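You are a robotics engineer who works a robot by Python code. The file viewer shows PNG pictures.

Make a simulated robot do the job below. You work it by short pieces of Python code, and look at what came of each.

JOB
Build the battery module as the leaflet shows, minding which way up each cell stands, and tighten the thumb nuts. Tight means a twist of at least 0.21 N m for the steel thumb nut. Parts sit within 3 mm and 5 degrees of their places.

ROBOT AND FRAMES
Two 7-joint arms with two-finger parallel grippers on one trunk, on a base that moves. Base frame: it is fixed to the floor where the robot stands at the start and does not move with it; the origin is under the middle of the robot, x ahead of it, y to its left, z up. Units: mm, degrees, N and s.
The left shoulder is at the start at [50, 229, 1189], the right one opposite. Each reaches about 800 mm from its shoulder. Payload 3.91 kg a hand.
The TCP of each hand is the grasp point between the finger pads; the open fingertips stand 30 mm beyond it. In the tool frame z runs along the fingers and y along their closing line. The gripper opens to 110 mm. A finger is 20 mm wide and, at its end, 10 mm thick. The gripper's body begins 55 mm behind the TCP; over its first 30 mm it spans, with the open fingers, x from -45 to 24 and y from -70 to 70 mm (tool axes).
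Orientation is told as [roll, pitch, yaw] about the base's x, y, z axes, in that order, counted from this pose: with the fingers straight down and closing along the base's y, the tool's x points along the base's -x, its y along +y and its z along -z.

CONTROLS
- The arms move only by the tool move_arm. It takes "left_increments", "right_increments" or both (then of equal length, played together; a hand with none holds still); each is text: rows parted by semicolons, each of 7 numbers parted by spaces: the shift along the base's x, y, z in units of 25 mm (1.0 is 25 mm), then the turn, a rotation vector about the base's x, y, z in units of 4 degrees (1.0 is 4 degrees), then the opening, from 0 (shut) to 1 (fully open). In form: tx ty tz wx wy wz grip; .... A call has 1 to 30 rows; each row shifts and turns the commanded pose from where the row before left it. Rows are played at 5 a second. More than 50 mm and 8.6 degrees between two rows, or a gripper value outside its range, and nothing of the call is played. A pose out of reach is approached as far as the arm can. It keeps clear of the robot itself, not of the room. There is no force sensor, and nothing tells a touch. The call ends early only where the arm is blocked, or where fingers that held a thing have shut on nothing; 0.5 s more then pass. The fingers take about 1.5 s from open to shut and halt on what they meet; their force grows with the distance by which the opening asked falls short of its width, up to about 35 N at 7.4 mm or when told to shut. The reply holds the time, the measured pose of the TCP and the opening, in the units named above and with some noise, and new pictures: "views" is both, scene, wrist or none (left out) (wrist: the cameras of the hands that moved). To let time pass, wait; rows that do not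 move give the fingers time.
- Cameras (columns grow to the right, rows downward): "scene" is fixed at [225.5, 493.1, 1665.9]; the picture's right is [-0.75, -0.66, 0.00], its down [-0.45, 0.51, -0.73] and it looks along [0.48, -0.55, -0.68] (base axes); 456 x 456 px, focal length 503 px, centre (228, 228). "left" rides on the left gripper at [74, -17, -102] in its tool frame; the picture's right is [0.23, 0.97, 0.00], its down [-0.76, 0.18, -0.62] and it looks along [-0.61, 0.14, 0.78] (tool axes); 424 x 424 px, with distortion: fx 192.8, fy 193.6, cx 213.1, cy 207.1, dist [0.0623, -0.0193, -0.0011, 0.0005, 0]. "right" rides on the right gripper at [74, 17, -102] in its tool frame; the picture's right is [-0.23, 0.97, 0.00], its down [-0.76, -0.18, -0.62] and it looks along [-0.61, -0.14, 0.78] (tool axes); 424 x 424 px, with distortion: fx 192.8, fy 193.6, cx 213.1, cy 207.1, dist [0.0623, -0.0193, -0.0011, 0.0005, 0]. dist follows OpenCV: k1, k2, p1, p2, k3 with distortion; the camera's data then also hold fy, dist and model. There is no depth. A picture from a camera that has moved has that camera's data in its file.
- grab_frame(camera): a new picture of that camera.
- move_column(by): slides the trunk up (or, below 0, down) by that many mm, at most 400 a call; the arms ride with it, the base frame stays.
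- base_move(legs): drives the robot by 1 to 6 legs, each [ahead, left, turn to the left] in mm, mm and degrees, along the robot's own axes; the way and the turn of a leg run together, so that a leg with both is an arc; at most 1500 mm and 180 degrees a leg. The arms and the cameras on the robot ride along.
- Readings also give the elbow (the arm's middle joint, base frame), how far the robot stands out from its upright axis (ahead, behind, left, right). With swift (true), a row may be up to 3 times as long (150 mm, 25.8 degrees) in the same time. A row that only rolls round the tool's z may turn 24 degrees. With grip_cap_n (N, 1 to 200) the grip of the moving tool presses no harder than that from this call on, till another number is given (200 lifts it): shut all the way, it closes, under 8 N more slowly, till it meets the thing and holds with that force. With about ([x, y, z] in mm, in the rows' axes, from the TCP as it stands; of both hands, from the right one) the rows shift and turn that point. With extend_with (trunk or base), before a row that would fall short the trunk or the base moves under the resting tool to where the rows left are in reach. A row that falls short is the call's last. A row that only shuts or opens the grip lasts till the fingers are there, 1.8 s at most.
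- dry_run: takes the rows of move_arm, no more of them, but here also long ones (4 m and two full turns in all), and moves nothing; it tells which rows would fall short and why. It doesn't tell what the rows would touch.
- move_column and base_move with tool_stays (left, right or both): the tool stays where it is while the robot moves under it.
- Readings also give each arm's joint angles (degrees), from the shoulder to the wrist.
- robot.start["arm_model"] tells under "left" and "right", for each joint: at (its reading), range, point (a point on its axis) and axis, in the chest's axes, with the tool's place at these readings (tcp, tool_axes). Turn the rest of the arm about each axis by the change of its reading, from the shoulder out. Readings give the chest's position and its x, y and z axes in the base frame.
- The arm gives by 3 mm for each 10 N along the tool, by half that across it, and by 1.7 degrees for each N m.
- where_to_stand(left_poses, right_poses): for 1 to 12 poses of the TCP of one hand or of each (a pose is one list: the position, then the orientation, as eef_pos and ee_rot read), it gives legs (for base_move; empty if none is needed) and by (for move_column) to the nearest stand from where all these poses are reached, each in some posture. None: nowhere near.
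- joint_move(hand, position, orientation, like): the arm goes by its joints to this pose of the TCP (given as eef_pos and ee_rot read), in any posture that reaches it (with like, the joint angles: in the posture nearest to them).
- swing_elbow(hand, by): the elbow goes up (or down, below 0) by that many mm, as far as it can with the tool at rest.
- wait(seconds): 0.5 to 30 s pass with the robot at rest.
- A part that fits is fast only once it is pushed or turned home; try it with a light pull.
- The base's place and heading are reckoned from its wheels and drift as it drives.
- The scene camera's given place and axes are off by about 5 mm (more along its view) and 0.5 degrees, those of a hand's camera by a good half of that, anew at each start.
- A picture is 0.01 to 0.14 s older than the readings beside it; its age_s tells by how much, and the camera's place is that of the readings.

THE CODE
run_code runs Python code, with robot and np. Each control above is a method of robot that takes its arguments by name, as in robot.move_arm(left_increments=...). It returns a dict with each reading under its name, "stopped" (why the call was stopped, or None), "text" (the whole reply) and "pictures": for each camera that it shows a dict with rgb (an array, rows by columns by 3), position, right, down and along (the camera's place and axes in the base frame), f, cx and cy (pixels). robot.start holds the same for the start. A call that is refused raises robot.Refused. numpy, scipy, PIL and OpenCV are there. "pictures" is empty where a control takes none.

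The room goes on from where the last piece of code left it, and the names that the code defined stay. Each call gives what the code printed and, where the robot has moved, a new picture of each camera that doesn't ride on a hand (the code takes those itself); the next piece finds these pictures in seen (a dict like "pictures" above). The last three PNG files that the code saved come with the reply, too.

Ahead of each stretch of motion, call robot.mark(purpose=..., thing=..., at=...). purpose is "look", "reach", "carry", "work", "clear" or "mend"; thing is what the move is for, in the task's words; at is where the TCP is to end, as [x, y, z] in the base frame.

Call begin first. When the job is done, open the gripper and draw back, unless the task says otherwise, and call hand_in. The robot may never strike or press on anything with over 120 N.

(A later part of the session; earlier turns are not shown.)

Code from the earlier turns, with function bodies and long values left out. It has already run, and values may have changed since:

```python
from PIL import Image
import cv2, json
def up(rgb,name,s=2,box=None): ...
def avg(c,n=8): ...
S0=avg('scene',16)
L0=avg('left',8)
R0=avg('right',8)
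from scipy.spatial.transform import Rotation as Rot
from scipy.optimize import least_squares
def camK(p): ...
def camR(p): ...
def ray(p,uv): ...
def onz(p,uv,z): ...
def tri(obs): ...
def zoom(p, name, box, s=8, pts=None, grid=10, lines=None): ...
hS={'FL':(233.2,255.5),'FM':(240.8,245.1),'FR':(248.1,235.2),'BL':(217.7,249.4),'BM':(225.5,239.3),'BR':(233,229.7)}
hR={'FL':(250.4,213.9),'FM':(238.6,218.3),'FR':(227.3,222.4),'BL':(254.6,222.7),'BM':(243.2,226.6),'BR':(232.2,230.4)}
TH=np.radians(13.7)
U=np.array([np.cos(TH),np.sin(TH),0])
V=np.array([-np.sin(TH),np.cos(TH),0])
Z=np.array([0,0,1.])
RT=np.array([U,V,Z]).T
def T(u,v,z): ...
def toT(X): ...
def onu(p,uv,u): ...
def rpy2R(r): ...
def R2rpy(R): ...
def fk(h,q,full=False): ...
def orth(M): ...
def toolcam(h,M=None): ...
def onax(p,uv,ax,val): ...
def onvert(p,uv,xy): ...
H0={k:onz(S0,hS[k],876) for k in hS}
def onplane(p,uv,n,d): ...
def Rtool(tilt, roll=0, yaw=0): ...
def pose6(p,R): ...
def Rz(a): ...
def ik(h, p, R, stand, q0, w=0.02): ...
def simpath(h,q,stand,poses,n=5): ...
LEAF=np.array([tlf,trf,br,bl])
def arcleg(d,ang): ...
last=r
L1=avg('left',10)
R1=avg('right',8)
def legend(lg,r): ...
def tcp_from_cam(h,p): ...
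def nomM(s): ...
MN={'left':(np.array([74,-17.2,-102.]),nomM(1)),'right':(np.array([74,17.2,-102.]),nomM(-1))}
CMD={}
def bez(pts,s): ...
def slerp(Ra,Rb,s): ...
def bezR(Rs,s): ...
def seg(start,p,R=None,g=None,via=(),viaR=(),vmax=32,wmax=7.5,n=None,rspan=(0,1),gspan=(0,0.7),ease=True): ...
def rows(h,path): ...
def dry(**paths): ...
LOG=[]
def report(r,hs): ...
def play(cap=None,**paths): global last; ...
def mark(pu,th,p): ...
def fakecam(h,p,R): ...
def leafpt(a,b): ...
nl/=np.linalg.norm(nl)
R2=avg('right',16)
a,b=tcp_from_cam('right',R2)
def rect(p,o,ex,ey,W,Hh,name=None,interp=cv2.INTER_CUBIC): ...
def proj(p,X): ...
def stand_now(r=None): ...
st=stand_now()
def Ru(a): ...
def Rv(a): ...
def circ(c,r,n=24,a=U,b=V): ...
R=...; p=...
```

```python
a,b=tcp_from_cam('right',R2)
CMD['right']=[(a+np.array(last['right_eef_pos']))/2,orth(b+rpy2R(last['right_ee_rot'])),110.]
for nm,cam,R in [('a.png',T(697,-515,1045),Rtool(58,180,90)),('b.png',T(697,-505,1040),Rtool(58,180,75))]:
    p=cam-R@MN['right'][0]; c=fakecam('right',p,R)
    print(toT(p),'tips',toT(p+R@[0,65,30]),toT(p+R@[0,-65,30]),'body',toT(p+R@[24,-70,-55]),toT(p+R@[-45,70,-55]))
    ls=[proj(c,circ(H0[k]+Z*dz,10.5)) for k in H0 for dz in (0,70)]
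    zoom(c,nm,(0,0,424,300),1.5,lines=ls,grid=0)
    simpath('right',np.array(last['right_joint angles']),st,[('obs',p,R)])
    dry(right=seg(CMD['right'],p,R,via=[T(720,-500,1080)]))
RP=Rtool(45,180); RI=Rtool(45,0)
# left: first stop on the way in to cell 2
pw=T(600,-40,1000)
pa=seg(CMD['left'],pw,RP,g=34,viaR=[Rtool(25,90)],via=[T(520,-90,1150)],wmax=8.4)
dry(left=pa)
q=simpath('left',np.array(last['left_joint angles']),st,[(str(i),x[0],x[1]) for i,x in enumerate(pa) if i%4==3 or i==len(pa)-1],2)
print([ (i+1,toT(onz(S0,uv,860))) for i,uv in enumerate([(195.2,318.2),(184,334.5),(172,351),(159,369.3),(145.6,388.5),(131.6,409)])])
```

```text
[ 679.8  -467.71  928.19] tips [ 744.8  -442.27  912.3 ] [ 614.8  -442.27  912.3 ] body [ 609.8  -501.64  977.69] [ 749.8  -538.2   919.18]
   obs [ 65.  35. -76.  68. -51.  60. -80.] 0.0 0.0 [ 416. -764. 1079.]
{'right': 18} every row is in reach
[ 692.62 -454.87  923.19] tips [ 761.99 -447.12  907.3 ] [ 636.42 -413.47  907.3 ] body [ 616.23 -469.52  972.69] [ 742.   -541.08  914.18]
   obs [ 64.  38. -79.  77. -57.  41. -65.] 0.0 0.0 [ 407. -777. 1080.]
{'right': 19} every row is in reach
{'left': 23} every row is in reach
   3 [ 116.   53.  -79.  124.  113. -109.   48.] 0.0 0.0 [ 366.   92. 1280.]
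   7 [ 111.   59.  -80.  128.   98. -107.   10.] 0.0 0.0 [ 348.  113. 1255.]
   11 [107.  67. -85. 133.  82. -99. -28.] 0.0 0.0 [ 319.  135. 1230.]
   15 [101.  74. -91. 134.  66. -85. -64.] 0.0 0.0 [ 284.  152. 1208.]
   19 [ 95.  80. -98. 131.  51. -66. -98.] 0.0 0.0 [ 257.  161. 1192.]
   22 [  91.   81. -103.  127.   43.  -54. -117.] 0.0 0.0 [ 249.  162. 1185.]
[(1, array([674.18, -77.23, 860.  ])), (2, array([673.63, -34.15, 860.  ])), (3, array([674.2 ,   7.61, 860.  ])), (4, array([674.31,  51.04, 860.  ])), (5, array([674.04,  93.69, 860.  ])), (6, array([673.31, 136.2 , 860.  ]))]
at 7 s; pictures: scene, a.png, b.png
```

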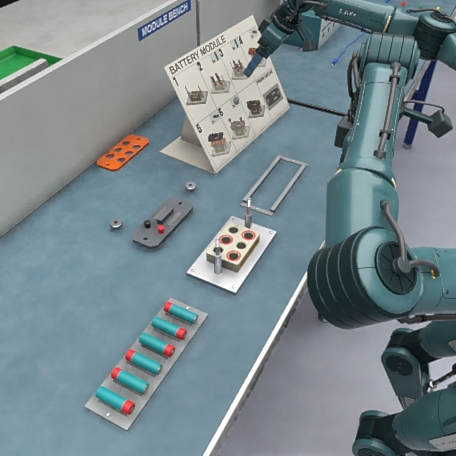

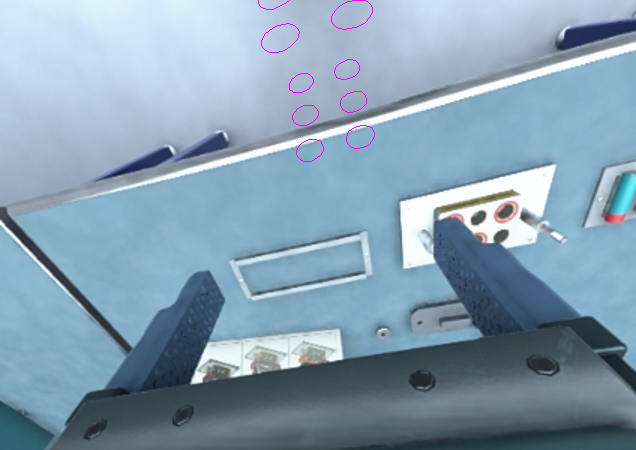

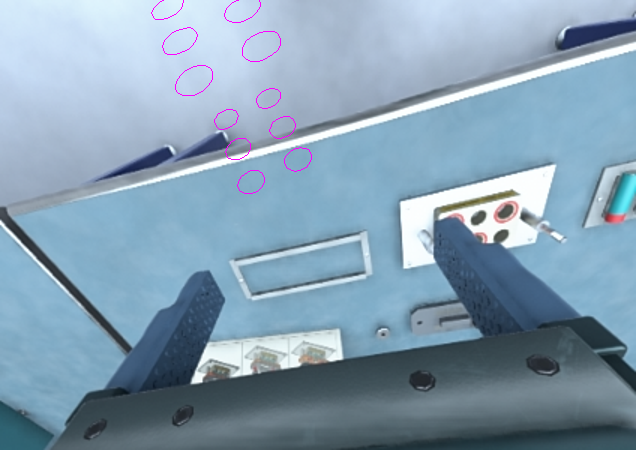

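```python
R=Rtool(66,180,85); p=T(697,-520,1037)-R@MN['right'][0]
print(toT(p),'tips',toT(p+R@[0,65,30]),toT(p+R@[0,-65,30]),'body',toT(p+R@[24,-70,-55]),toT(p+R@[-45,70,-55]))
pr_=seg(CMD['right'],p,R,via=[T(720,-500,1080)],rspan=(0,0.92))
d=dry(right=pr_)
GP=np.array([0,0,25.])
pw=T(682,-36,915)-RP@GP
pa=seg(CMD['left'],pw,RP,g=34,viaR=[Rtool(25,90)],via=[T(590,-60,1130)],wmax=8.4,rspan=(0,0.93))
d2=dry(left=pa)
if 'every row' in d['text'] and 'every row' in d2['text']:
    mark('look','cell holder',p); play(right=pr_)
    mark('reach','cell',pw); play(left=pa)
    R3=avg('right',16); L2=avg('left',24)
    up(R3['rgb'],'a.png',2.4); up(L2['rgb'],'b.png',2.4)
    for h,p in (('left',L2),('right',R3)):
        a,b=tcp_from_cam(h,p); print(h,toT(a-CMD[h][0]))
```

```text
[ 685.36 -455.66  927.91] tips [ 752.5  -434.02  915.71] [ 623.   -422.69  915.71] body [ 612.1  -489.89  972.21] [ 749.12 -530.05  909.17]
{'right': 19} every row is in reach
{'left': 24} every row is in reach
right t 10.9 uvz [ 684.75 -456.56  927.3 ] err [-0.61 -0.91 -0.61] rot err [ 0.3  -0.07  0.11] open 109.9 q [59.8, 34.9, -72.5, 67.9, -44.8, 53.7, -84.7] elbow [ 408. -761. 1063.] chest [212.6, -328.1, 1190.8]
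left t 16.1 uvz [663.75 -36.03 930.6 ] err [-0.57 -0.03 -2.08] rot err [ 0.  0. -0.] open 34.6 q [89.7, 68.4, -113.1, 109.5, 35.5, -42.2, -108.7] elbow [ 317.  137. 1182.] chest [213.3, -329.4, 1189.7]
left [-0.76  0.87 -1.36]
right [ 0.36 -1.19 -1.05]
at 16 s; pictures: scene, a.png, b.png
```

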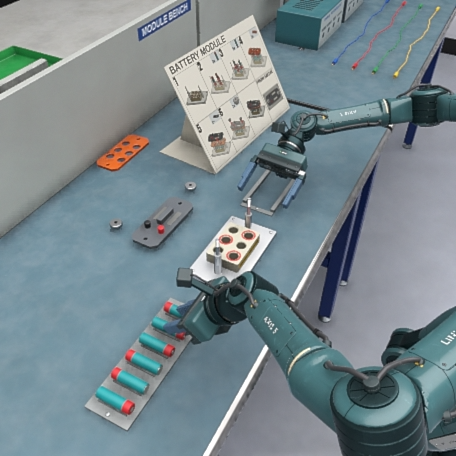

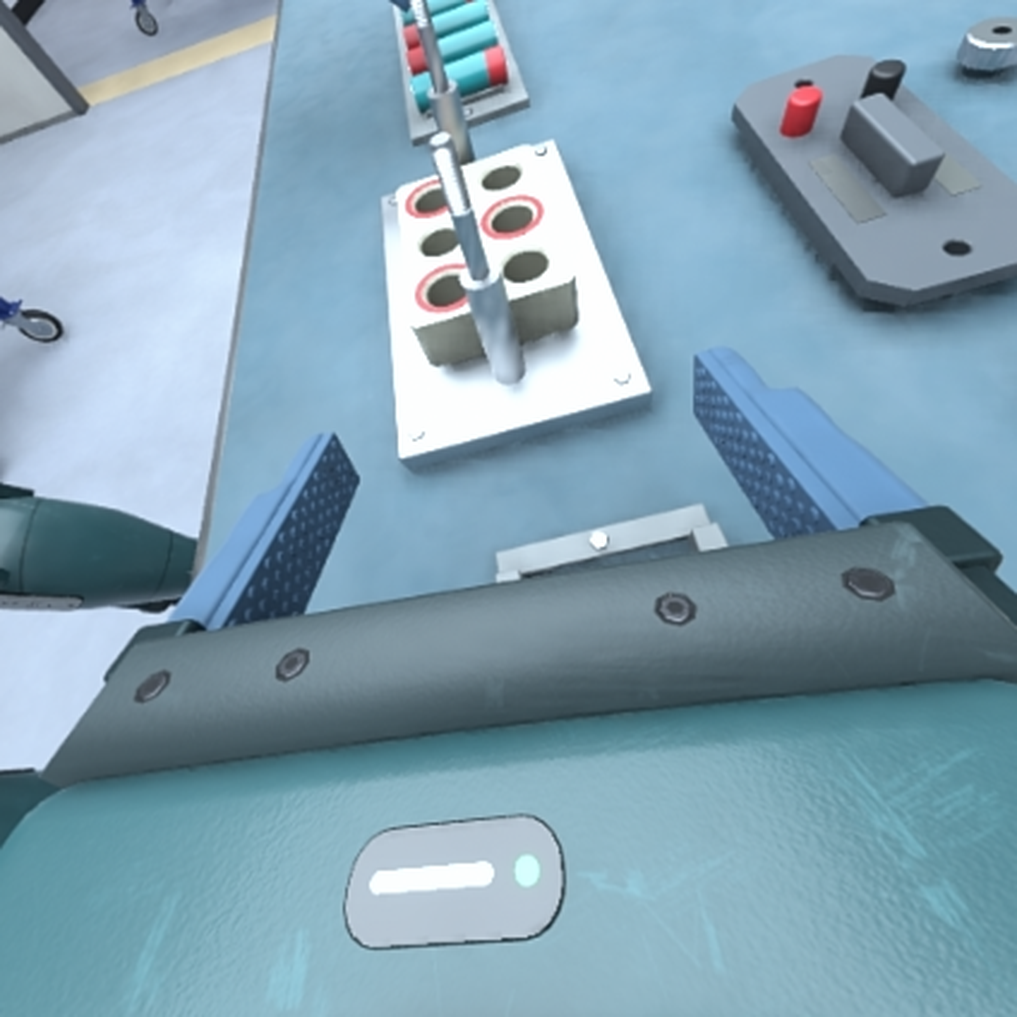

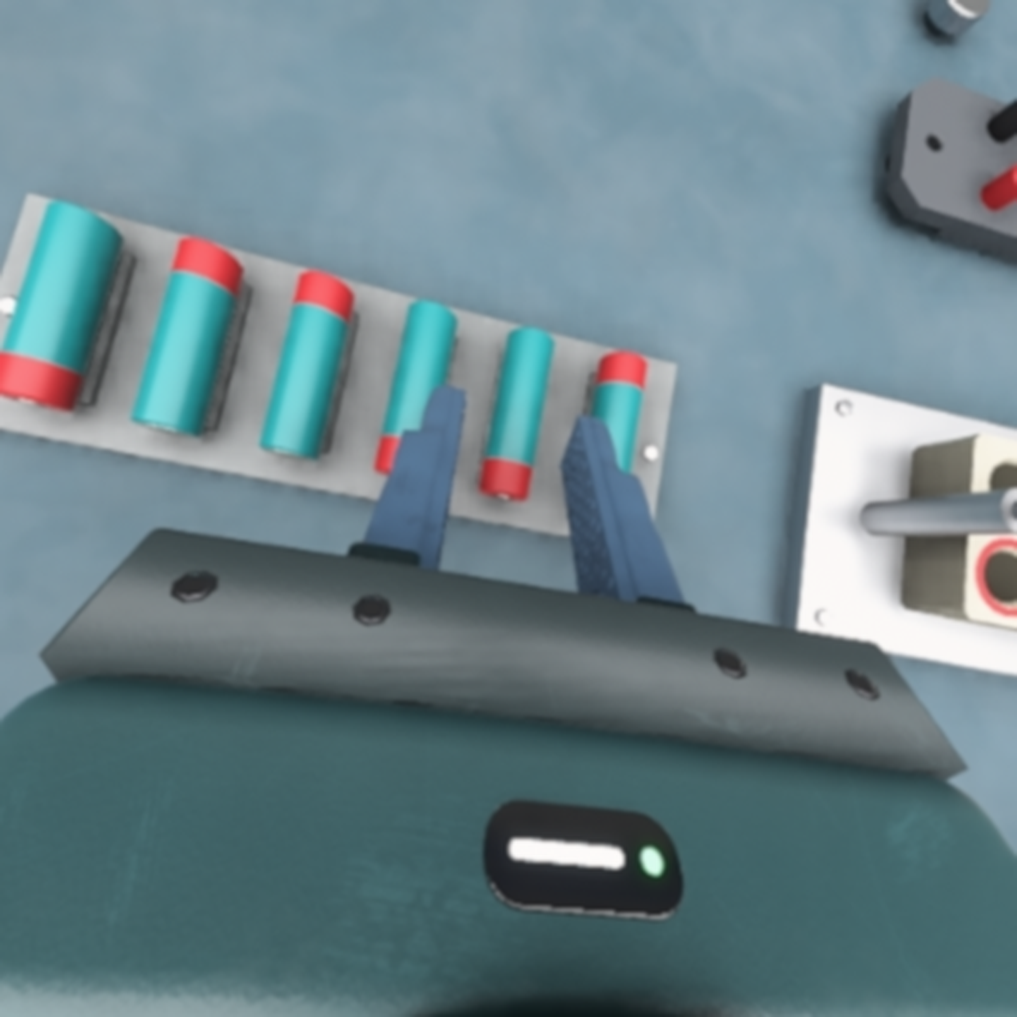

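```python
zoom(R3,'a.png',(150,0,280,200),7)
zoom(L2,'b.png',(145,115,300,250),8)
zoom(L2,'c.png',(320,150,424,290),8)
```

```text
at 16 s; pictures: a.png, b.png, c.png
```

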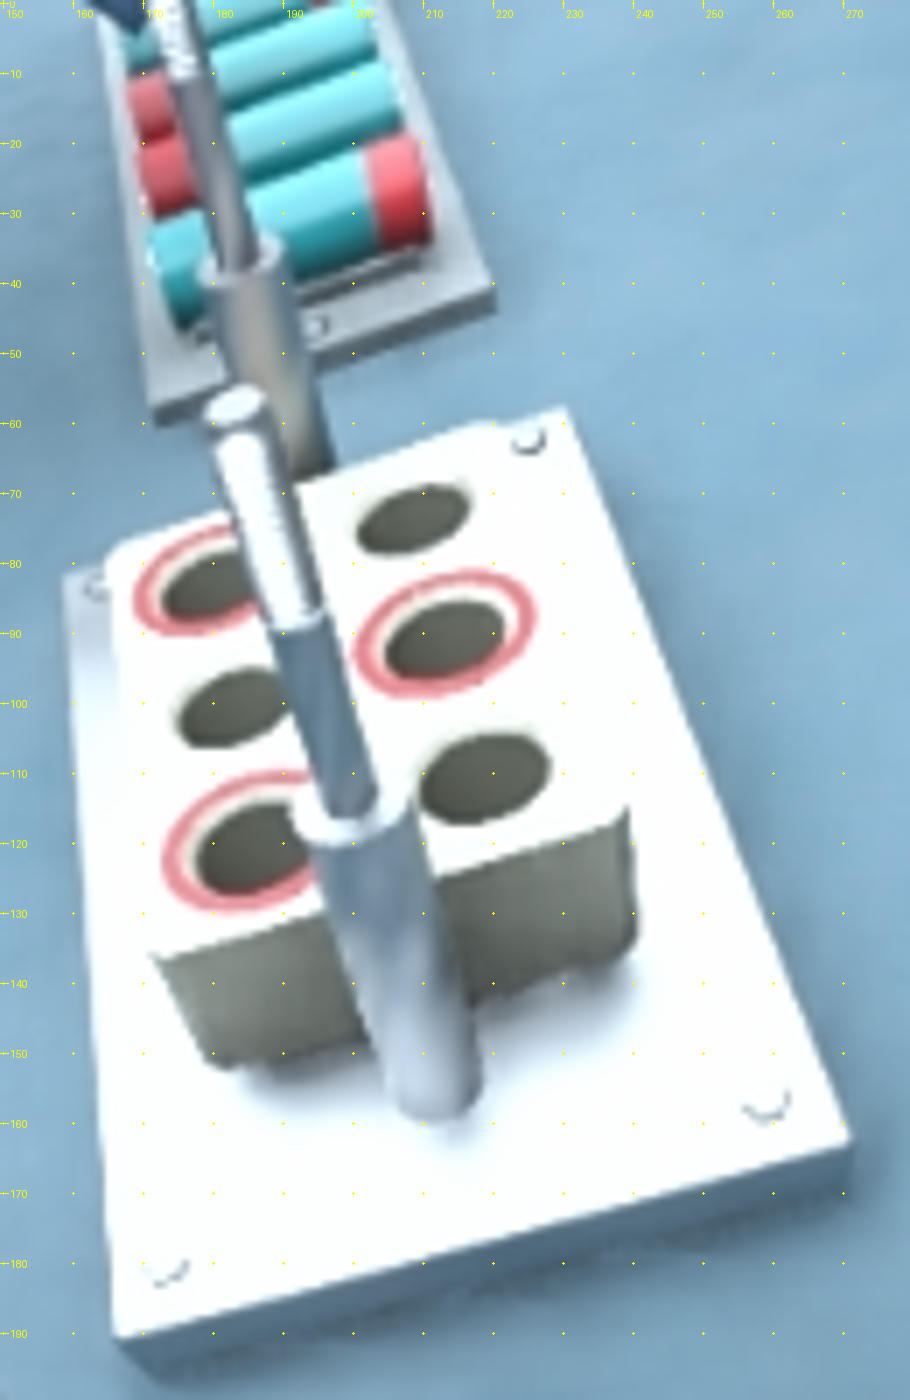

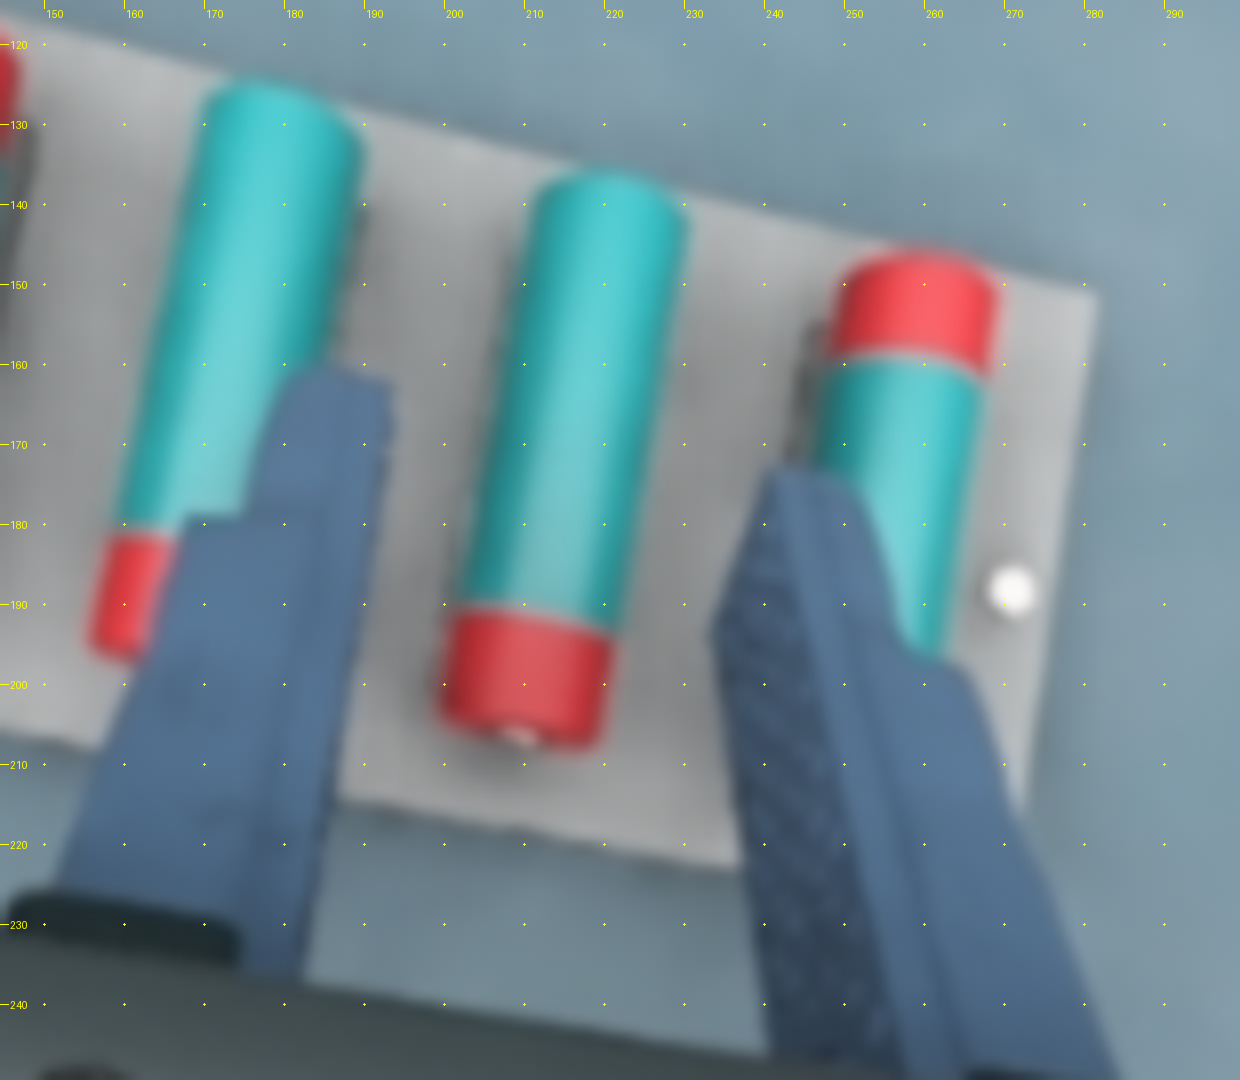

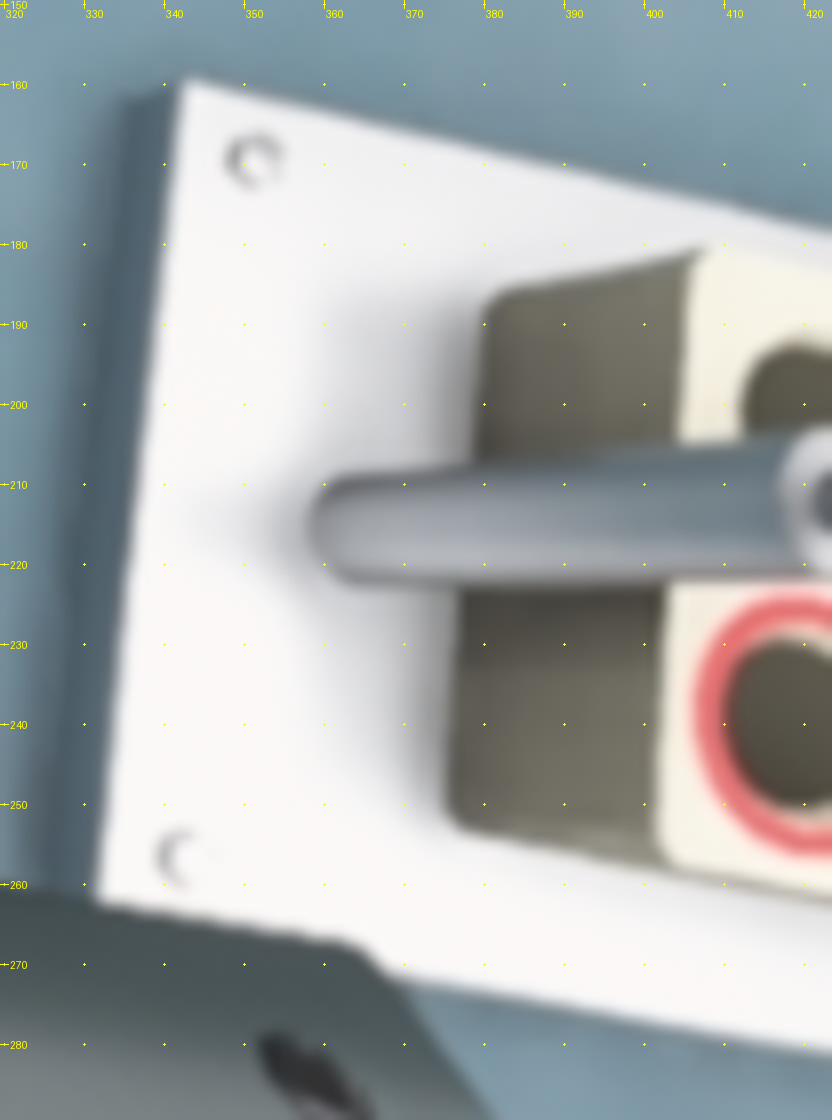

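```python
zoom(L2,'a.png',(0,70,160,210),7)
zoom(L1,'b.png',(115,155,300,245),7)
zoom(R1,'c.png',(240,95,424,235),7)
```

```text
at 16 s; pictures: a.png, b.png, c.png
```

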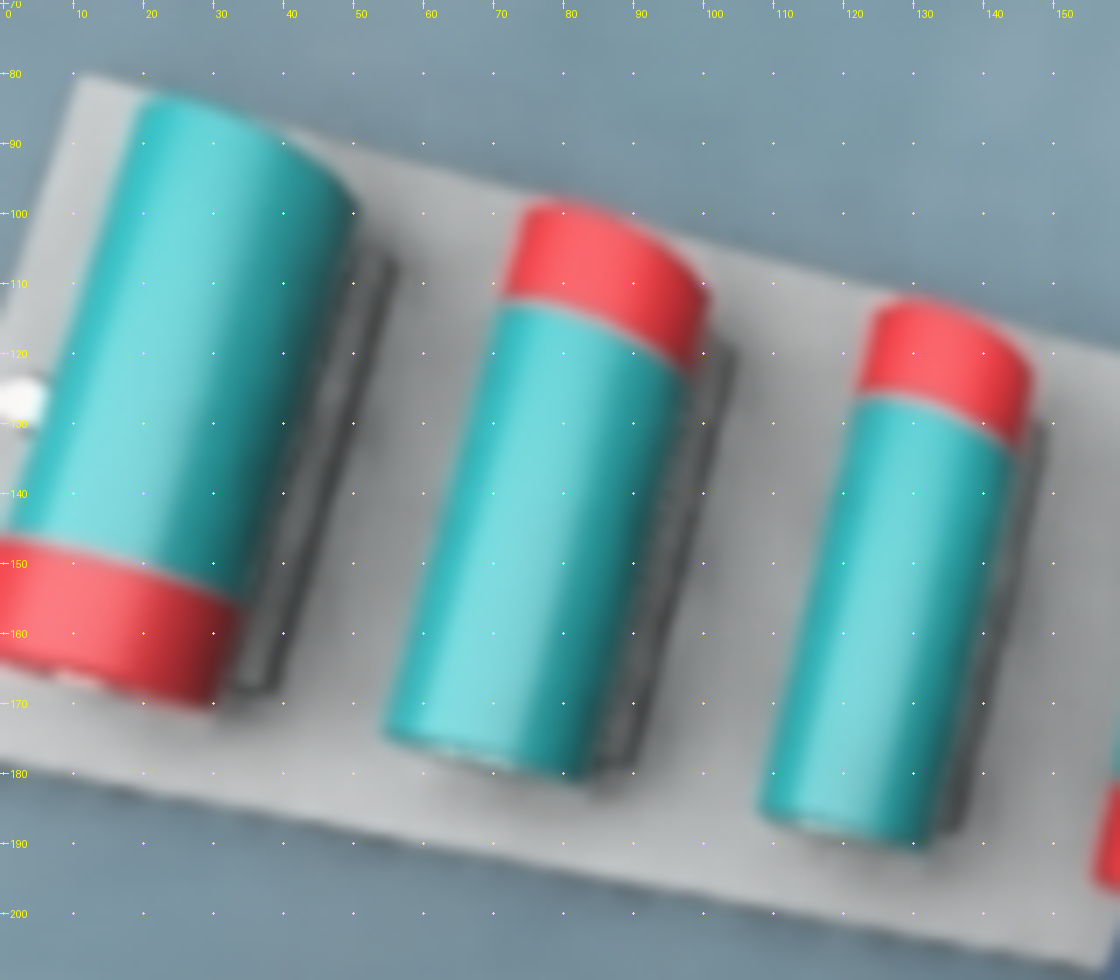

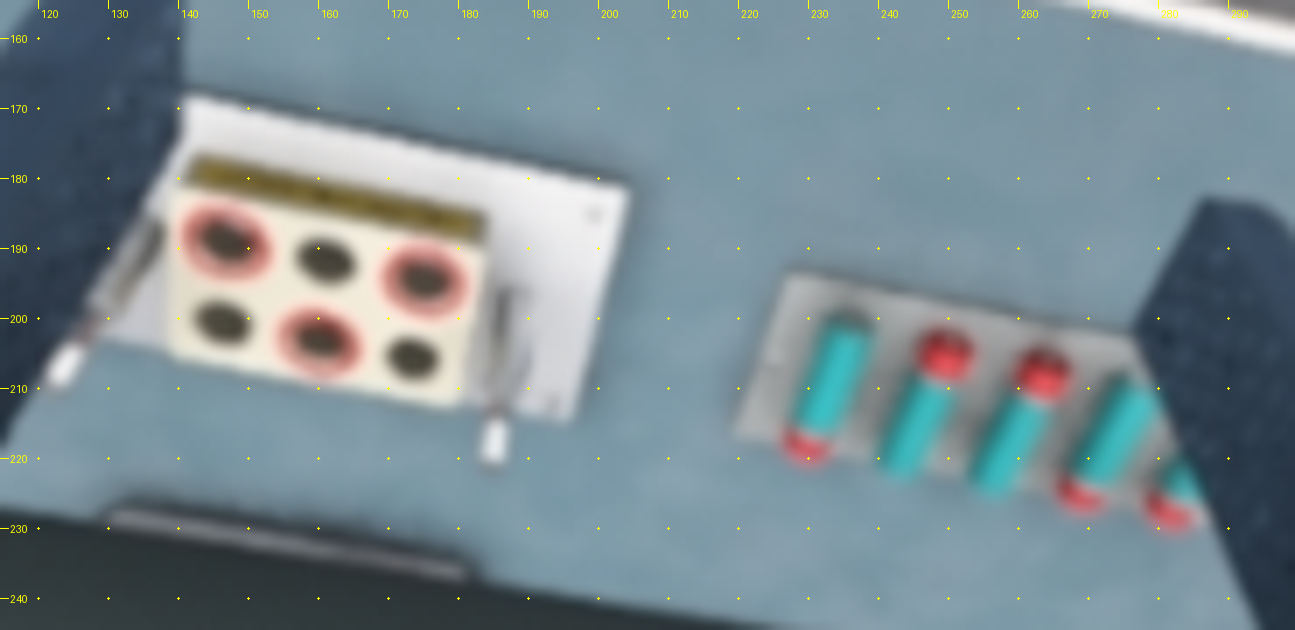

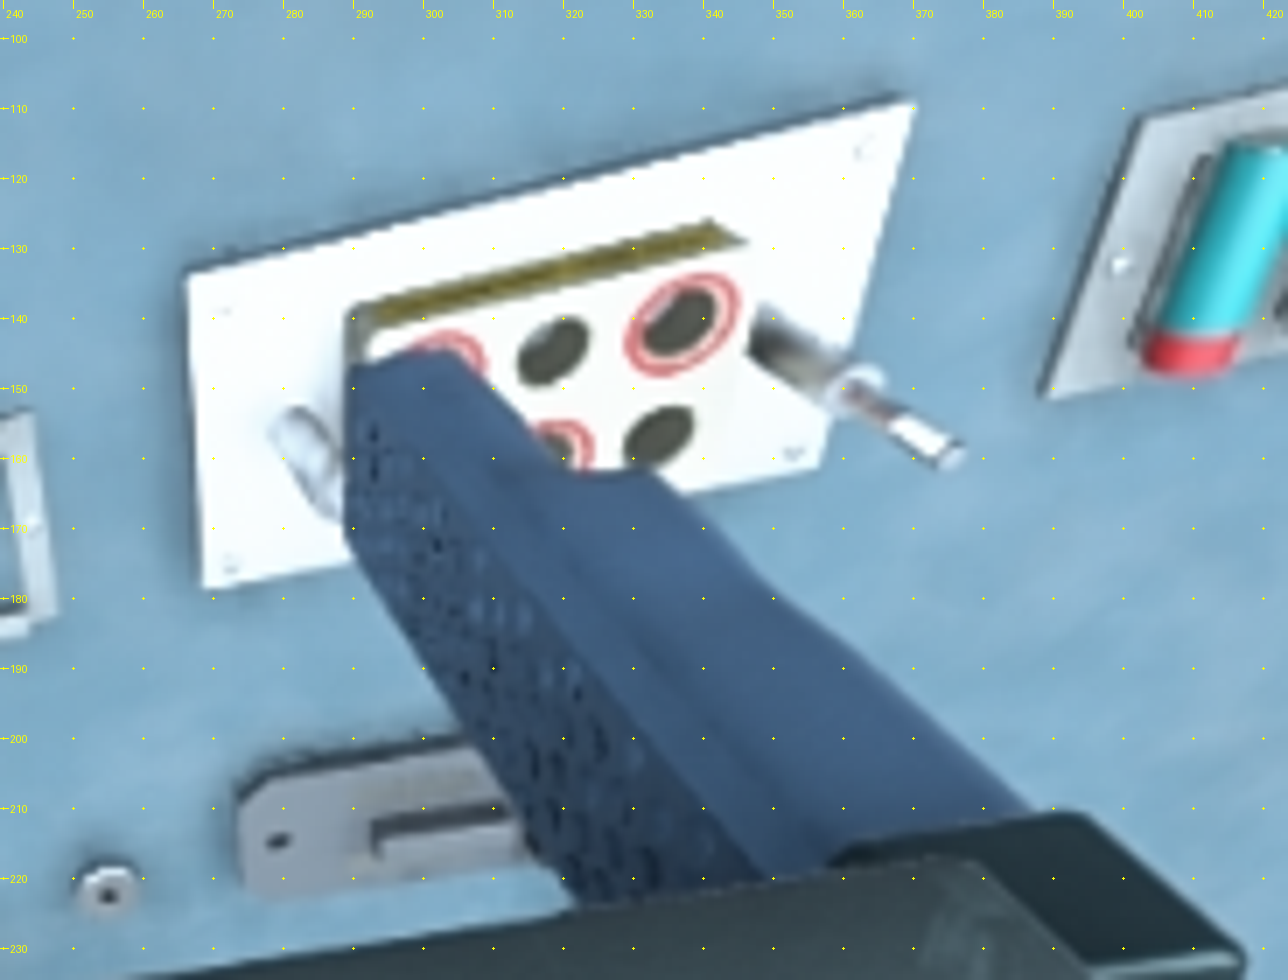

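```python
PV={}; PR={}
def par(n,v,s): PV[n]=np.atleast_1d(np.array(v,float)); PR[n]=(PV[n].copy(),np.broadcast_to(np.array(s,float),PV[n].shape).copy())
par('scene',np.zeros(6),[8,8,8,.8,.8,.8]); par('sf',[1.],.01)
for h in ('left','right'): par('m'+h,np.zeros(6),[3,3,3,.4,.4,.4]); par('f'+h,[1.],.004)
par('st0',np.zeros(3),[6,6,.8])
par('mod',[698,-287,0],[50,50,5]); par('plate',[60,106,850],20); par('holes',[19,36,876],20); par('post',[72,906,929,950],10)
par('tray',[707,31,0],[50,50,5]); par('trayd',[45,137,850],20); par('fing',[9.5,30],[.7,.4])
VW={}
def addview(n,h,p,stand=None,r=None):
    if h=='scene': VW[n]=dict(h=h,p=p); return
    a,b=tcp_from_cam(h,p); s=.7
    if r is not None: a=(a+np.array(r[h+'_eef_pos']))/2; b=orth(b+rpy2R(r[h+'_ee_rot'])); s=.55
    VW[n]=dict(h=h,p=p,tcp=a,R=b,stand=stand,cmd=list(CMD[h])); par('n'+n,np.zeros(6),[s,s,s,.12,.12,.12])
def rv(x): return cv2.Rodrigues(np.radians(np.array(x,float)))[0]
def mount(h,P=None):
    P=P or PV; m=P['m'+h]; return MN[h][0]+m[:3],rv(m[3:])@MN[h][1]
def vtool(n,P=None):
    P=P or PV; w=VW[n]; e=P['n'+n]; a=w['tcp']+e[:3]; b=rv(e[3:])@w['R']
    if w['stand']: s=P[w['stand']]; Q=rv([0,0,s[2]]); c=T(700,-287,0); a=Q@(a-c)+c+[s[0],s[1],0]; b=Q@b
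    return a,b
def vcam(n,P=None):
    P=P or PV; w=VW[n]; c=dict(w['p'])
    if w['h']=='scene':
        c['position']=c['position']+P['scene'][:3]; R=rv(P['scene'][3:])@camR(w['p']); c['f']=c['f']*P['sf'][0]
    else:
        a,b=vtool(n,P); t,Rm=mount(w['h'],P); c['position']=a+b@t; R=b@Rm; k=P['f'+w['h']][0]; c['f']=c['f']*k; c['fy']=c['fy']*k
    c['right'],c['down'],c['along']=R.T; return c
def loc(f,a,b,z):
    t=np.radians(f[2]); a=np.asarray(a,float); b=np.asarray(b,float)
    return np.stack(np.broadcast_arrays(f[0]+a*np.cos(t)-b*np.sin(t),f[1]+a*np.sin(t)+b*np.cos(t),z),-1)@RT.T
SG={'F':-1,'B':1,'L':1,'M':0,'R':-1}
def point(k,P,n=None):
    if k[0]=='h': return loc(P['mod'],SG[k[1]]*P['holes'][0],SG[k[2]]*P['holes'][1],P['holes'][2])
    if k[0]=='p': return loc(P['mod'],SG[k[1]]*P['plate'][0],SG[k[2]]*P['plate'][1],P['plate'][2])
    if k[0]=='t': return loc(P['tray'],SG[k[1]]*P['trayd'][0],SG[k[2]]*P['trayd'][1],P['trayd'][2])
    if k[0]=='s': return loc(P['mod'],0,SG[k[1]]*P['post'][0],P['post'][int(k[2])])
    if k[0]=='f':
        a,b=vtool(n,P); return a+b@np.array([k[1]*P['fing'][0],k[2],P['fing'][1]])
    return T(*P[k])
addview('S0','scene',S0); addview('L0','left',L0,'st0',robot.start); addview('R0','right',R0,'st0',robot.start)
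addview('L1','left',L1,None,LOG[0][0]); addview('R1','right',R1); addview('L2','left',L2,None,last); addview('R3','right',R3,None,last)
for k,v in {'xlidL':(890,-217,865),'xlidR':(887,-361,865),'xnutL':(985,-230,861),'xnutR':(902,-436,861),'xscR':(707,-100,851),'xscL':(707,160,851)}.items(): par(k,v,50)
OB={'S0':{**{'h'+k:v for k,v in hS.items()},'pFL':(235.2,292.8),'pFR':(276.2,230.8),'pBL':(185.8,272),'pBR':(231.2,215),'tFL':(126.7,430),'tBL':(84,405.7),'tFR':(207.6,313.6),'tBR':(169.8,297),
     'sL1':(217,253.5),'sR1':(248,213),'sL3':(216.7,239),'sR3':(248.8,198.3),'xlidL':(145,238.3),'xlidR':(179.5,202.8),'xnutL':(115.3,222),'xnutR':(190,184.6),'xscR':(187,307.2),'xscL':(107.3,413.8)},
 'R0':{**{'h'+k:v for k,v in hR.items()},'pFL':(267.8,189.3),'pFR':(201,214.8),'pBL':(278.3,218.2),'tFL':(417.3,140.3),'tBL':(412.6,171.2),'tFR':(295,185.3),'tBR':(301.7,208.3),('f',1,55):(289.2,146.8),('f',-1,55):(288.6,171.5)},
 'L0':{'tFL':(237,215.6),'tBL':(235,236.2),'tFR':(149.3,215.3),'pFL':(122.5,208.3),('f',1,-55):(140.8,150.3),('f',-1,-55):(140.8,173),('f',1,55):(286.3,182.5),('f',-1,55):(276,201.5)},
 'L1':{'hFL':(175.2,194.5),'hFM':(161.1,191.7),'hFR':(146.9,188.9),'hBL':(173.5,205.8),'hBM':(160.1,203.3),'hBR':(146.4,200.8),'pFL':(204.6,181.3),'pBL':(196.3,214.8),'tFR':(227.2,193.3),'tBR':(219,216.8)},
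 'R1':{'hFL':(336.8,140.6),'hFM':(318.5,144.8),'hBL':(333.6,157),'pFL':(370.3,108.8),'pFR':(266.2,133.8),'pBR':(268.6,178.6),'pBL':(356.5,161.3),'tFR':(402.8,111.6),'tBR':(389,151.4),'sL3':(375.5,159.6),'xlidR':(279.3,214.6),'xnutR':(255,222.3),'xscR':(399.6,132.3)},
 'L2':{'pBL':(342.3,159),'pFL':(331.4,262.4),'tBR':(281.8,151.2),'tBL':(11,79.8),'xscR':(271,188.3),'xscL':(2.6,126.7),'xlidL':(388.9,59.2),('f',1,17.15):(240.8,172.4),('f',-1,17.15):(232.8,193.3),('f',1,-17.15):(193.3,162.3)},
 'R3':{'hBL':(208.4,73.5),'hBM':(213,90.5),'hBR':(218.7,110.4),'hFM':(183.3,100.3),'pBL':(230.2,57.6),'pFL':(158.4,81.9),'pFR':(165.8,190.9),'pBR':(271,162.2),'tFR':(171,57.3),'tBR':(220.3,40.3),'sR3':(183.2,57.3),'sR1':(199.7,113.6),'sL1':(183.7,36.3),'xlidR':(398.5,102.7),'xnutL':(417,12.2),('f',1,-55):(138.5,180.3),('f',-1,-55):(149.5,200)}}
EDG=[]   # (view, fun(P)->Nx3, targets Nx2, normals Nx2, sigma)
def solve(free=None,views=None,show=True):
    free=list(free or PV.keys()); x0=np.concatenate([PV[k] for k in free])
    def un(x):
        P=dict(PV); i=0
        for k in free: P[k]=x[i:i+len(PV[k])]; i+=len(PV[k])
        return P
    vs=[n for n in VW if views is None or n in views]
    def f(x):
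        P=un(x); out=[(P[k]-PR[k][0])/PR[k][1] for k in free]; cams={n:vcam(n,P) for n in vs}; o2=[]
        for n in vs:
            if OB.get(n): o2.append(((proj(cams[n],[point(k,P,n) for k in OB[n]])-np.array(list(OB[n].values())))/0.35).ravel())
        for n,fun,tg,nr,sg,*_ in EDG:
            if n in cams: o2.append(((proj(cams[n],fun(P))-tg)*nr).sum(1)/sg)
        e=np.concatenate(o2); e=np.sign(e)*np.sqrt(4*np.log1p(e*e/4))
        return np.concatenate(out+[e])
    s=least_squares(f,x0,method='lm'); PV.update(un(s.x)); sd=np.sqrt(np.diag(np.linalg.inv(s.jac.T@s.jac))); SD=un(sd)
    if show:
        for k in free: print(k,np.round(PV[k],3 if len(PV[k])>1 else 4).tolist(),'+-',SD[k])
    return s
s=solve()
for n in OB:
    e=proj(vcam(n),[point(k,PV,n) for k in OB[n]])-np.array(list(OB[n].values())); print(n,round(float(np.sqrt((e**2).mean())),2),{k:x for k,x in zip(OB[n],e) if np.abs(x).max()>.7})
```

```text
scene [4.119, -3.549, -1.986, -0.207, 0.048, -0.493] +- [3.83 4.26 4.68 0.19 0.17 0.13]
sf [1.004] +- [0.01]
mleft [-0.317, -1.333, 1.205, 0.098, -0.056, -0.278] +- [0.45 0.35 0.61 0.12 0.11 0.1 ]
fleft [1.004] +- [0.]
mright [-3.288, -1.096, 4.194, -0.283, -0.21, -0.003] +- [0.39 0.32 0.6  0.1  0.1  0.09]
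fright [1.0015] +- [0.]
st0 [3.61, -4.982, 0.034] +- [1.43 1.09 0.19]
mod [689.636, -287.069, -0.713] +- [0.43 0.46 0.11]
plate [59.117, 104.491, 860.412] +- [0.21 0.25 0.6 ]
holes [18.954, 35.983, 886.472] +- [0.16 0.24 0.57]
post [72.166, 915.486, 929.0, 959.602] +- [ 0.33  0.57 10.    0.54]
tray [703.275, 22.249, -0.632] +- [0.62 0.64 0.13]
trayd [44.582, 134.519, 855.113] +- [0.22 0.34 0.68]
fing [9.443, 29.671] +- [0.11 0.36]
nL0 [0.169, -0.054, -0.018, -0.032, -0.034, -0.005] +- [0.54 0.53 0.53 0.11 0.1  0.11]
nR0 [-0.138, 0.012, -0.031, 0.004, 0.06, 0.03] +- [0.54 0.53 0.52 0.1  0.11 0.11]
nL1 [0.018, 0.135, -0.108, 0.042, 0.035, 0.009] +- [0.53 0.52 0.53 0.11 0.1  0.1 ]
nR1 [-0.089, 0.17, -0.012, -0.039, -0.02, 0.074] +- [0.61 0.61 0.63 0.09 0.1  0.09]
nL2 [-0.225, 0.127, 0.44, 0.034, 0.01, -0.078] +- [0.48 0.52 0.47 0.11 0.11 0.1 ]
nR3 [0.217, -0.3, -0.346, -0.065, -0.036, 0.004] +- [0.47 0.48 0.48 0.1  0.1  0.09]
xlidL [882.423, -225.471, 865.48] +- [2.67 2.49 2.58]
xlidR [878.311, -368.929, 865.334] +- [0.96 0.75 0.93]
xnutL [974.943, -238.259, 866.576] +- [1.12 0.96 0.93]
xnutR [892.372, -443.475, 864.852] +- [1.57 1.2  1.75]
xscR [701.209, -105.451, 857.022] +- [0.59 0.62 0.91]
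xscL [704.455, 150.197, 857.107] +- [0.82 0.94 0.91]
S0 0.16 {}
R0 0.17 {}
L0 0.51 {'pFL': array([0.28, 1.58]), ('f', -1, -55): array([0.05, 1.07])}
L1 0.17 {}
R1 0.16 {}
L2 0.55 {'pFL': array([0.04, 1.5 ]), ('f', 1, 17.15): array([-0.93, -0.03]), ('f', 1, -17.15): array([1.56, 0.23])}
R3 0.2 {}
at 16 s; pictures: none, as the robot has not moved
```

```python
from scipy.ndimage import map_coordinates, gaussian_filter1d
del OB['L2']['pFL'], OB['L0']['pFL']
par('fing',[9.5,30,0.5],[.7,.4,.8])
_point=point
def point(k,P,n=None):
    if k[0]=='f':
        a,b=vtool(n,P); return a+b@np.array([k[1]*P['fing'][0],k[2]+np.sign(k[2])*P['fing'][2],P['fing'][1]])
    return _point(k,P,n)
def edges(n,fun,tag,rng=2.5,sg=0.6,thr=6,mask=None,keep=None,chan=None):
    # fun(P)-> N x 3 along a curve; finds the nearest strong edge across it
    c=vcam(n); X=fun(PV); uv=proj(c,X); t=np.gradient(uv,axis=0); nr=np.c_[-t[:,1],t[:,0]]; nr/=np.linalg.norm(nr,axis=1)[:,None]+1e-12
    s=np.arange(-rng-1.5,rng+1.51,.1); pts=uv[:,None,:]+s[None,:,None]*nr[:,None,:]
    img=c['rgb'] if chan is None else (c['rgb']@np.array(chan,float))[...,None]
    pr=np.stack([map_coordinates(img[...,k],[pts[...,1],pts[...,0]],order=1,mode='nearest') for k in range(img.shape[2])],-1)
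    g=np.linalg.norm(gaussian_filter1d(pr,6,axis=1,order=1),axis=2)*10
    g=g[:,15:-15]; s=s[15:-15]; i=g.argmax(1); W=c['rgb'].shape[0]
    ok=(i>0)&(i<len(s)-1)&(g.max(1)>thr)&(uv.min(1)>3)&(uv.max(1)<W-4)
    if mask is not None: ok&=map_coordinates(mask,[uv[:,1],uv[:,0]],order=0,mode='nearest')==0
    if keep is not None: ok&=keep(X,uv)
    if ok.sum(): EDG.append((n,lambda P,fun=fun,ok=ok:fun(P)[ok],(uv+nr*s[i][:,None])[ok],nr[ok],sg,tag))
def drop(tag,n=None): EDG[:]=[e for e in EDG if not (e[5].startswith(tag) and (n is None or e[0]==n))]
def gmask(n,opening):
    w=VW[n]; m=np.zeros((424,424),np.uint8); c=toolcam(w['h'],mount(w['h']))
    for s in (-1,1):
        for z0,z1,th in ((2,30,11),(-50,3,16)):
            pts=[[x,s*(opening/2+y),z] for x in (-10,10) for y in (0,th) for z in (z0,z1)]
            cv2.fillConvexPoly(m,cv2.convexHull(np.round(proj(c,pts)).astype(np.int32)),1)
    b=[(0,250),(25,212),(66,219),(362,265),(402,320),(424,370),(424,424),(0,424)] if w['h']=='left' else [(0,335),(50,262),(378,215),(424,225),(424,424),(0,424)]
    cv2.fillPoly(m,[np.array(b,np.int32)],1); return cv2.dilate(m,np.ones((7,7),np.uint8))
def sil(n,fa,side,t0=0,t1=1,N=12):
    # fa(P)->(A,B,r): silhouette line of a cylinder
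    o=vcam(n)['position']; ts=np.linspace(t0,t1,N)[:,None]
    def f(P):
        A,B,r=fa(P); d=(B-A)/np.linalg.norm(B-A); w=o-A; w=w-d*(w@d); D=np.linalg.norm(w); w/=D; k=r/D
        return A+(B-A)*ts+r*(k*w+side*np.sqrt(1-k*k)*np.cross(d,w))
    return f
def arc(n,fa,t,a0,a1,N=10,dr=0):
    o=vcam(n)['position']; an=np.radians(np.linspace(a0,a1,N))[:,None]
    def f(P):
        A,B,r=fa(P); d=(B-A)/np.linalg.norm(B-A); w=o-A; w=w-d*(w@d); w/=np.linalg.norm(w)
        return A+(B-A)*t+(r+dr)*(np.cos(an)*w+np.sin(an)*np.cross(d,w))
    return f
def showedges(n,name,box,s,tag='',extra=()):
    c=vcam(n); E=[e for e in EDG if e[0]==n and e[5].startswith(tag)]
    zoom(c,name,box,s,pts=np.concatenate([proj(c,e[1](PV)) for e in E]) if E else None,lines=[proj(c,l) for l in extra])
par('cell',[9.2,65,10.5],[2,5,3])  # radius, length, axis above tray
for i in range(1,7): par('c%d'%i,[-33,(i-3.5)*42],[5,3])
def lying(i): return lambda P:(loc(P['tray'],P['c%d'%i][0],P['c%d'%i][1],P['trayd'][2]+P['cell'][2]),loc(P['tray'],P['c%d'%i][0]+P['cell'][1],P['c%d'%i][1],P['trayd'][2]+P['cell'][2]),P['cell'][0])
solve(show=False)
for it in range(2):
    drop('ly'); m=gmask('L2',35)
    for i in range(1,7):
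        t0,t1=(.27,.93) if i in (2,3,6) else (.07,.73)
        for n,mk in (('L2',m),('S0',None)):
            for sd in (-1,1): edges(n,sil(n,lying(i),sd,t0,t1,8),'ly',3 if n=='L2' else 1.5,mask=mk,chan=[-1,.5,.5])
            edges(n,arc(n,lying(i),1,-55,55,6),'ly',3 if n=='L2' else 1.5,mask=mk,chan=[-1,.5,.5])
        edges('L2',arc('L2',lying(i),0,-60,60,6),'ly',3,mask=m,chan=[-1,.5,.5])
    edges('R3',sil('R3',lying(1),1,.4,.73,6),'ly',2,chan=[-1,.5,.5]);edges('R3',sil('R3',lying(1),-1,.4,.73,6),'ly',2,chan=[-1,.5,.5])
    solve(['cell']+['c%d'%i for i in range(1,7)],show=it==1)
print({k:PV[k] for k in ('mleft','mright','fing','mod','holes','plate','tray','trayd','nL2')})
showedges('L2','a.png',(0,70,300,250),4.5); showedges('R3','b.png',(150,0,240,70),10)
print('tool now',toT(vtool('L2')[0]),'cmd',toT(CMD['left'][0]),'cell2',toT(lying(2)(PV)[0]))
```

```text
cell [9.699, 68.745, 12.009] +- [0.05 0.17 0.15]
c1 [-35.273, -104.923] +- [0.29 0.22]
c2 [-35.607, -62.981] +- [0.19 0.14]
c3 [-35.564, -21.032] +- [0.29 0.15]
c4 [-35.169, 20.944] +- [0.18 0.12]
c5 [-35.06, 62.836] +- [0.17 0.12]
c6 [-35.254, 104.711] +- [0.19 0.14]
{'mleft': array([ 1.23, -1.46, -0.9 ,  0.13, -0.12, -0.29]), 'mright': array([-1.79, -0.63,  2.23, -0.22, -0.3 ,  0.01]), 'fing': array([ 9.62, 29.94,  1.08]), 'mod': array([ 689.33, -287.44,   -0.65]), 'holes': array([ 19.03,  36.11, 888.26]), 'plate': array([ 59.4 , 104.75, 862.13]), 'tray': array([702.79,  22.49,  -0.58]), 'trayd': array([ 44.75, 134.8 , 856.8 ]), 'nL2': array([-0.01,  0.09, -0.04,  0.03,  0.01, -0.04])}
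tool now [663.67 -35.48 930.92] cmd [664.32 -36.   932.68] cell2 [666.55 -40.13 868.81]
at 16 s; pictures: a.png, b.png
```

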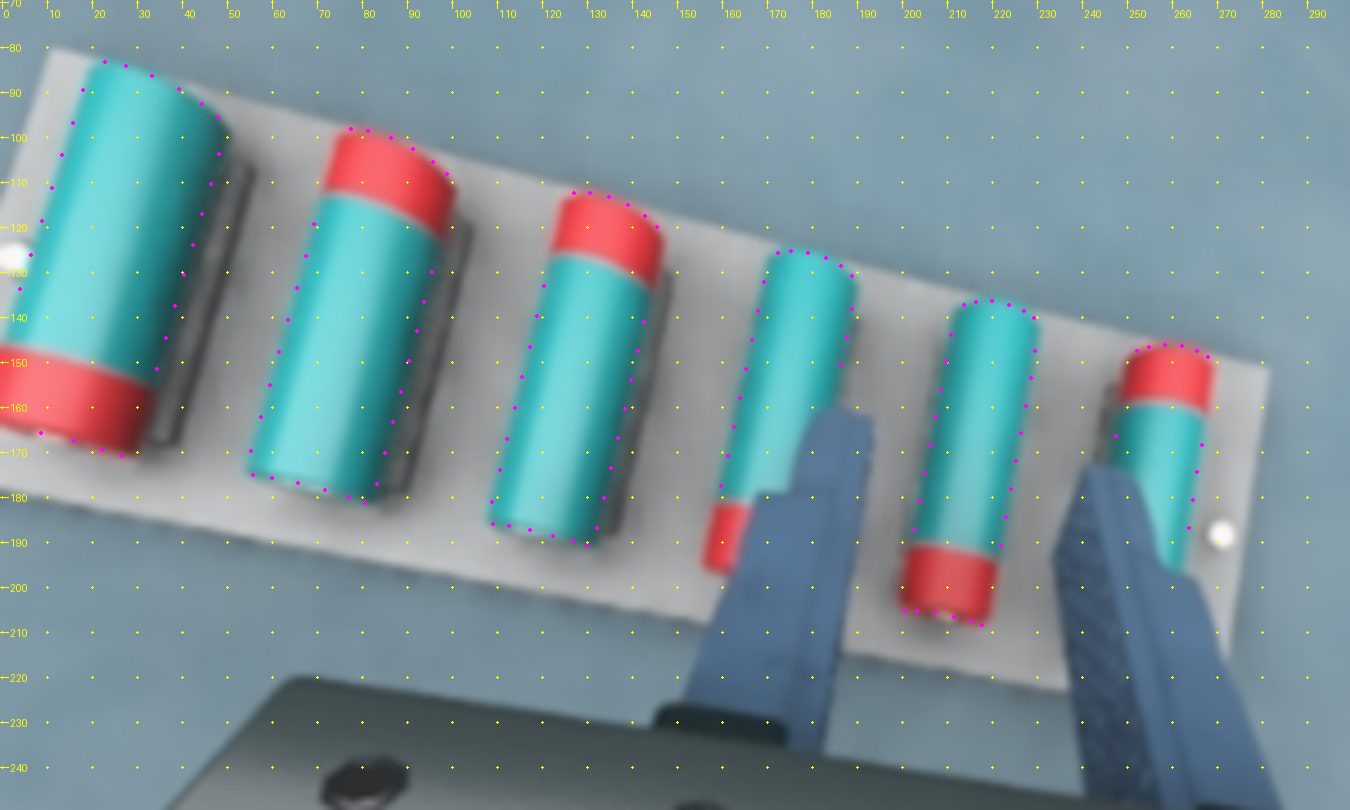

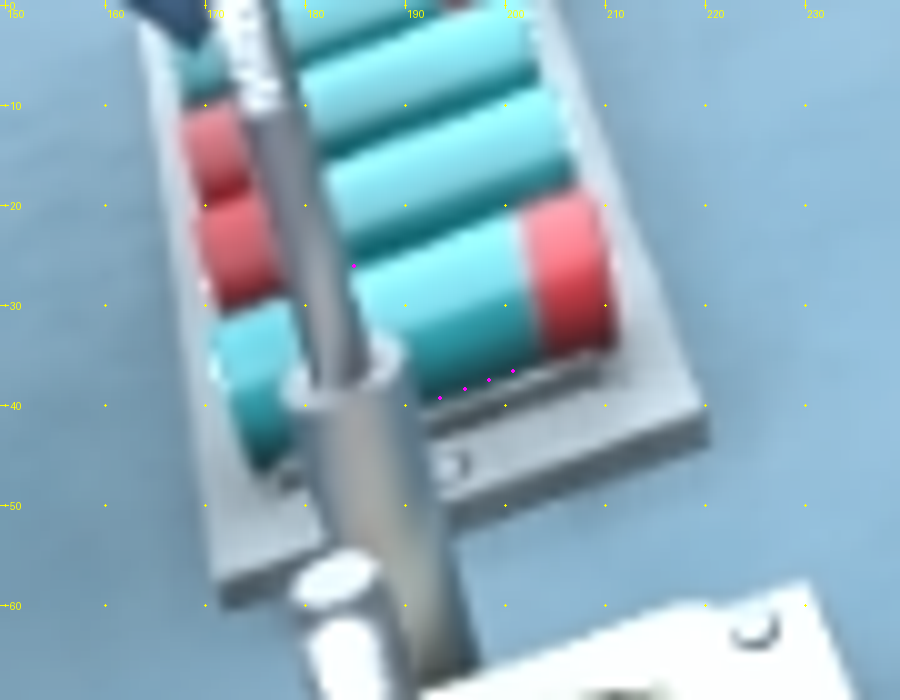

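```python
def inloc(f,X):
    t=np.radians(f[2]); d=toT(X)-[f[0],f[1],0]; return np.array([d[0]*np.cos(t)+d[1]*np.sin(t),-d[0]*np.sin(t)+d[1]*np.cos(t),d[2]])
c=vcam('L2'); zt_=PV['trayd'][2]; print('cam',inloc(PV['tray'],c['position']))
o=loc(PV['tray'],-15,135,zt_); ex=(loc(PV['tray'],0,-1,0)-loc(PV['tray'],0,0,0))/4; ey=loc(PV['tray'],1,0,0)-loc(PV['tray'],0,0,0)
w=rect(c,o,ex,ey,1080,30).mean(0); vs=135-np.arange(1080)/4
for i in (6,5,4,3):
    v0=PV['c%d'%i][1]; k=(vs<v0-6)&(vs>v0-18); print(i,[(round(float(v0-v),1),int(x[0])) for v,x in list(zip(vs[k],w[k]))[::3]])
c=vcam('R3'); print('cam',inloc(PV['tray'],c['position']))
w=rect(c,loc(PV['tray'],8,-100,zt_),ex,ey,200,15).mean(0); print([(round(float(-4.9+i/4),1),int(w[i][0])) for i in range(20,200,4)])
print([inloc(PV['tray'],onz(vcam('L2'),uv,zt_)) for uv in [(38.5,169),(56.5,106.5)]])
X=point('tBR',PV); print('table',onvert(c,(220.4,44.2),X[:2]),onvert(c,(270.6,169.2),point('pBR',PV)[:2]),onvert(c,(172,197.3),point('pFR',PV)[:2]))
```

```text
cam [ -58.17  -39.96 1056.9 ]
6 [(6.2, 84), (7.0, 93), (7.7, 94), (8.5, 87), (9.2, 72), (10.0, 68), (10.7, 83), (11.5, 104), (12.2, 116), (13.0, 119), (13.7, 123), (14.5, 127), (15.2, 132), (16.0, 135), (16.7, 138), (17.5, 140)]
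5 [(6.1, 64), (6.8, 75), (7.6, 84), (8.3, 88), (9.1, 84), (9.8, 77), (10.6, 81), (11.3, 101), (12.1, 118), (12.8, 125), (13.6, 127), (14.3, 130), (15.1, 133), (15.8, 137), (16.6, 140), (17.3, 143)]
4 [(6.2, 41), (6.9, 54), (7.7, 68), (8.4, 78), (9.2, 82), (9.9, 82), (10.7, 86), (11.4, 98), (12.2, 113), (12.9, 121), (13.7, 125), (14.4, 128), (15.2, 131), (15.9, 134), (16.7, 137), (17.4, 140)]
3 [(6.2, 77), (7.0, 79), (7.7, 80), (8.5, 82), (9.2, 85), (10.0, 88), (10.7, 90), (11.5, 92), (12.2, 93), (13.0, 94), (13.7, 94), (14.5, 96), (15.2, 97), (16.0, 97), (16.7, 98), (17.5, 98)]
cam [  -1.2  -542.7  1033.29]
[(0.1, 122), (1.1, 126), (2.1, 119), (3.1, 106), (4.1, 92), (5.1, 80), (6.1, 75), (7.1, 75), (8.1, 81), (9.1, 93), (10.1, 108), (11.1, 126), (12.1, 142), (13.1, 155), (14.1, 164), (15.1, 170), (16.1, 172), (17.1, 173), (18.1, 173), (19.1, 173), (20.1, 174), (21.1, 174), (22.1, 174), (23.1, 176), (24.1, 178), (25.1, 181), (26.1, 183), (27.1, 183), (28.1, 179), (29.1, 169), (30.1, 153), (31.1, 133), (32.1, 113), (33.1, 96), (34.1, 86), (35.1, 81), (36.1, 78), (37.1, 77), (38.1, 76), (39.1, 76), (40.1, 80), (41.1, 90), (42.1, 104), (43.1, 117), (44.1, 127)]
[array([-30.17,  94.33, 856.8 ]), array([ 30.96,  94.31, 856.8 ])]
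table [751.36  67.14 851.23] [ 818.97 -204.59  850.39] [ 704.13 -230.99  846.25]
at 16 s; pictures: none, as the robot has not moved
```

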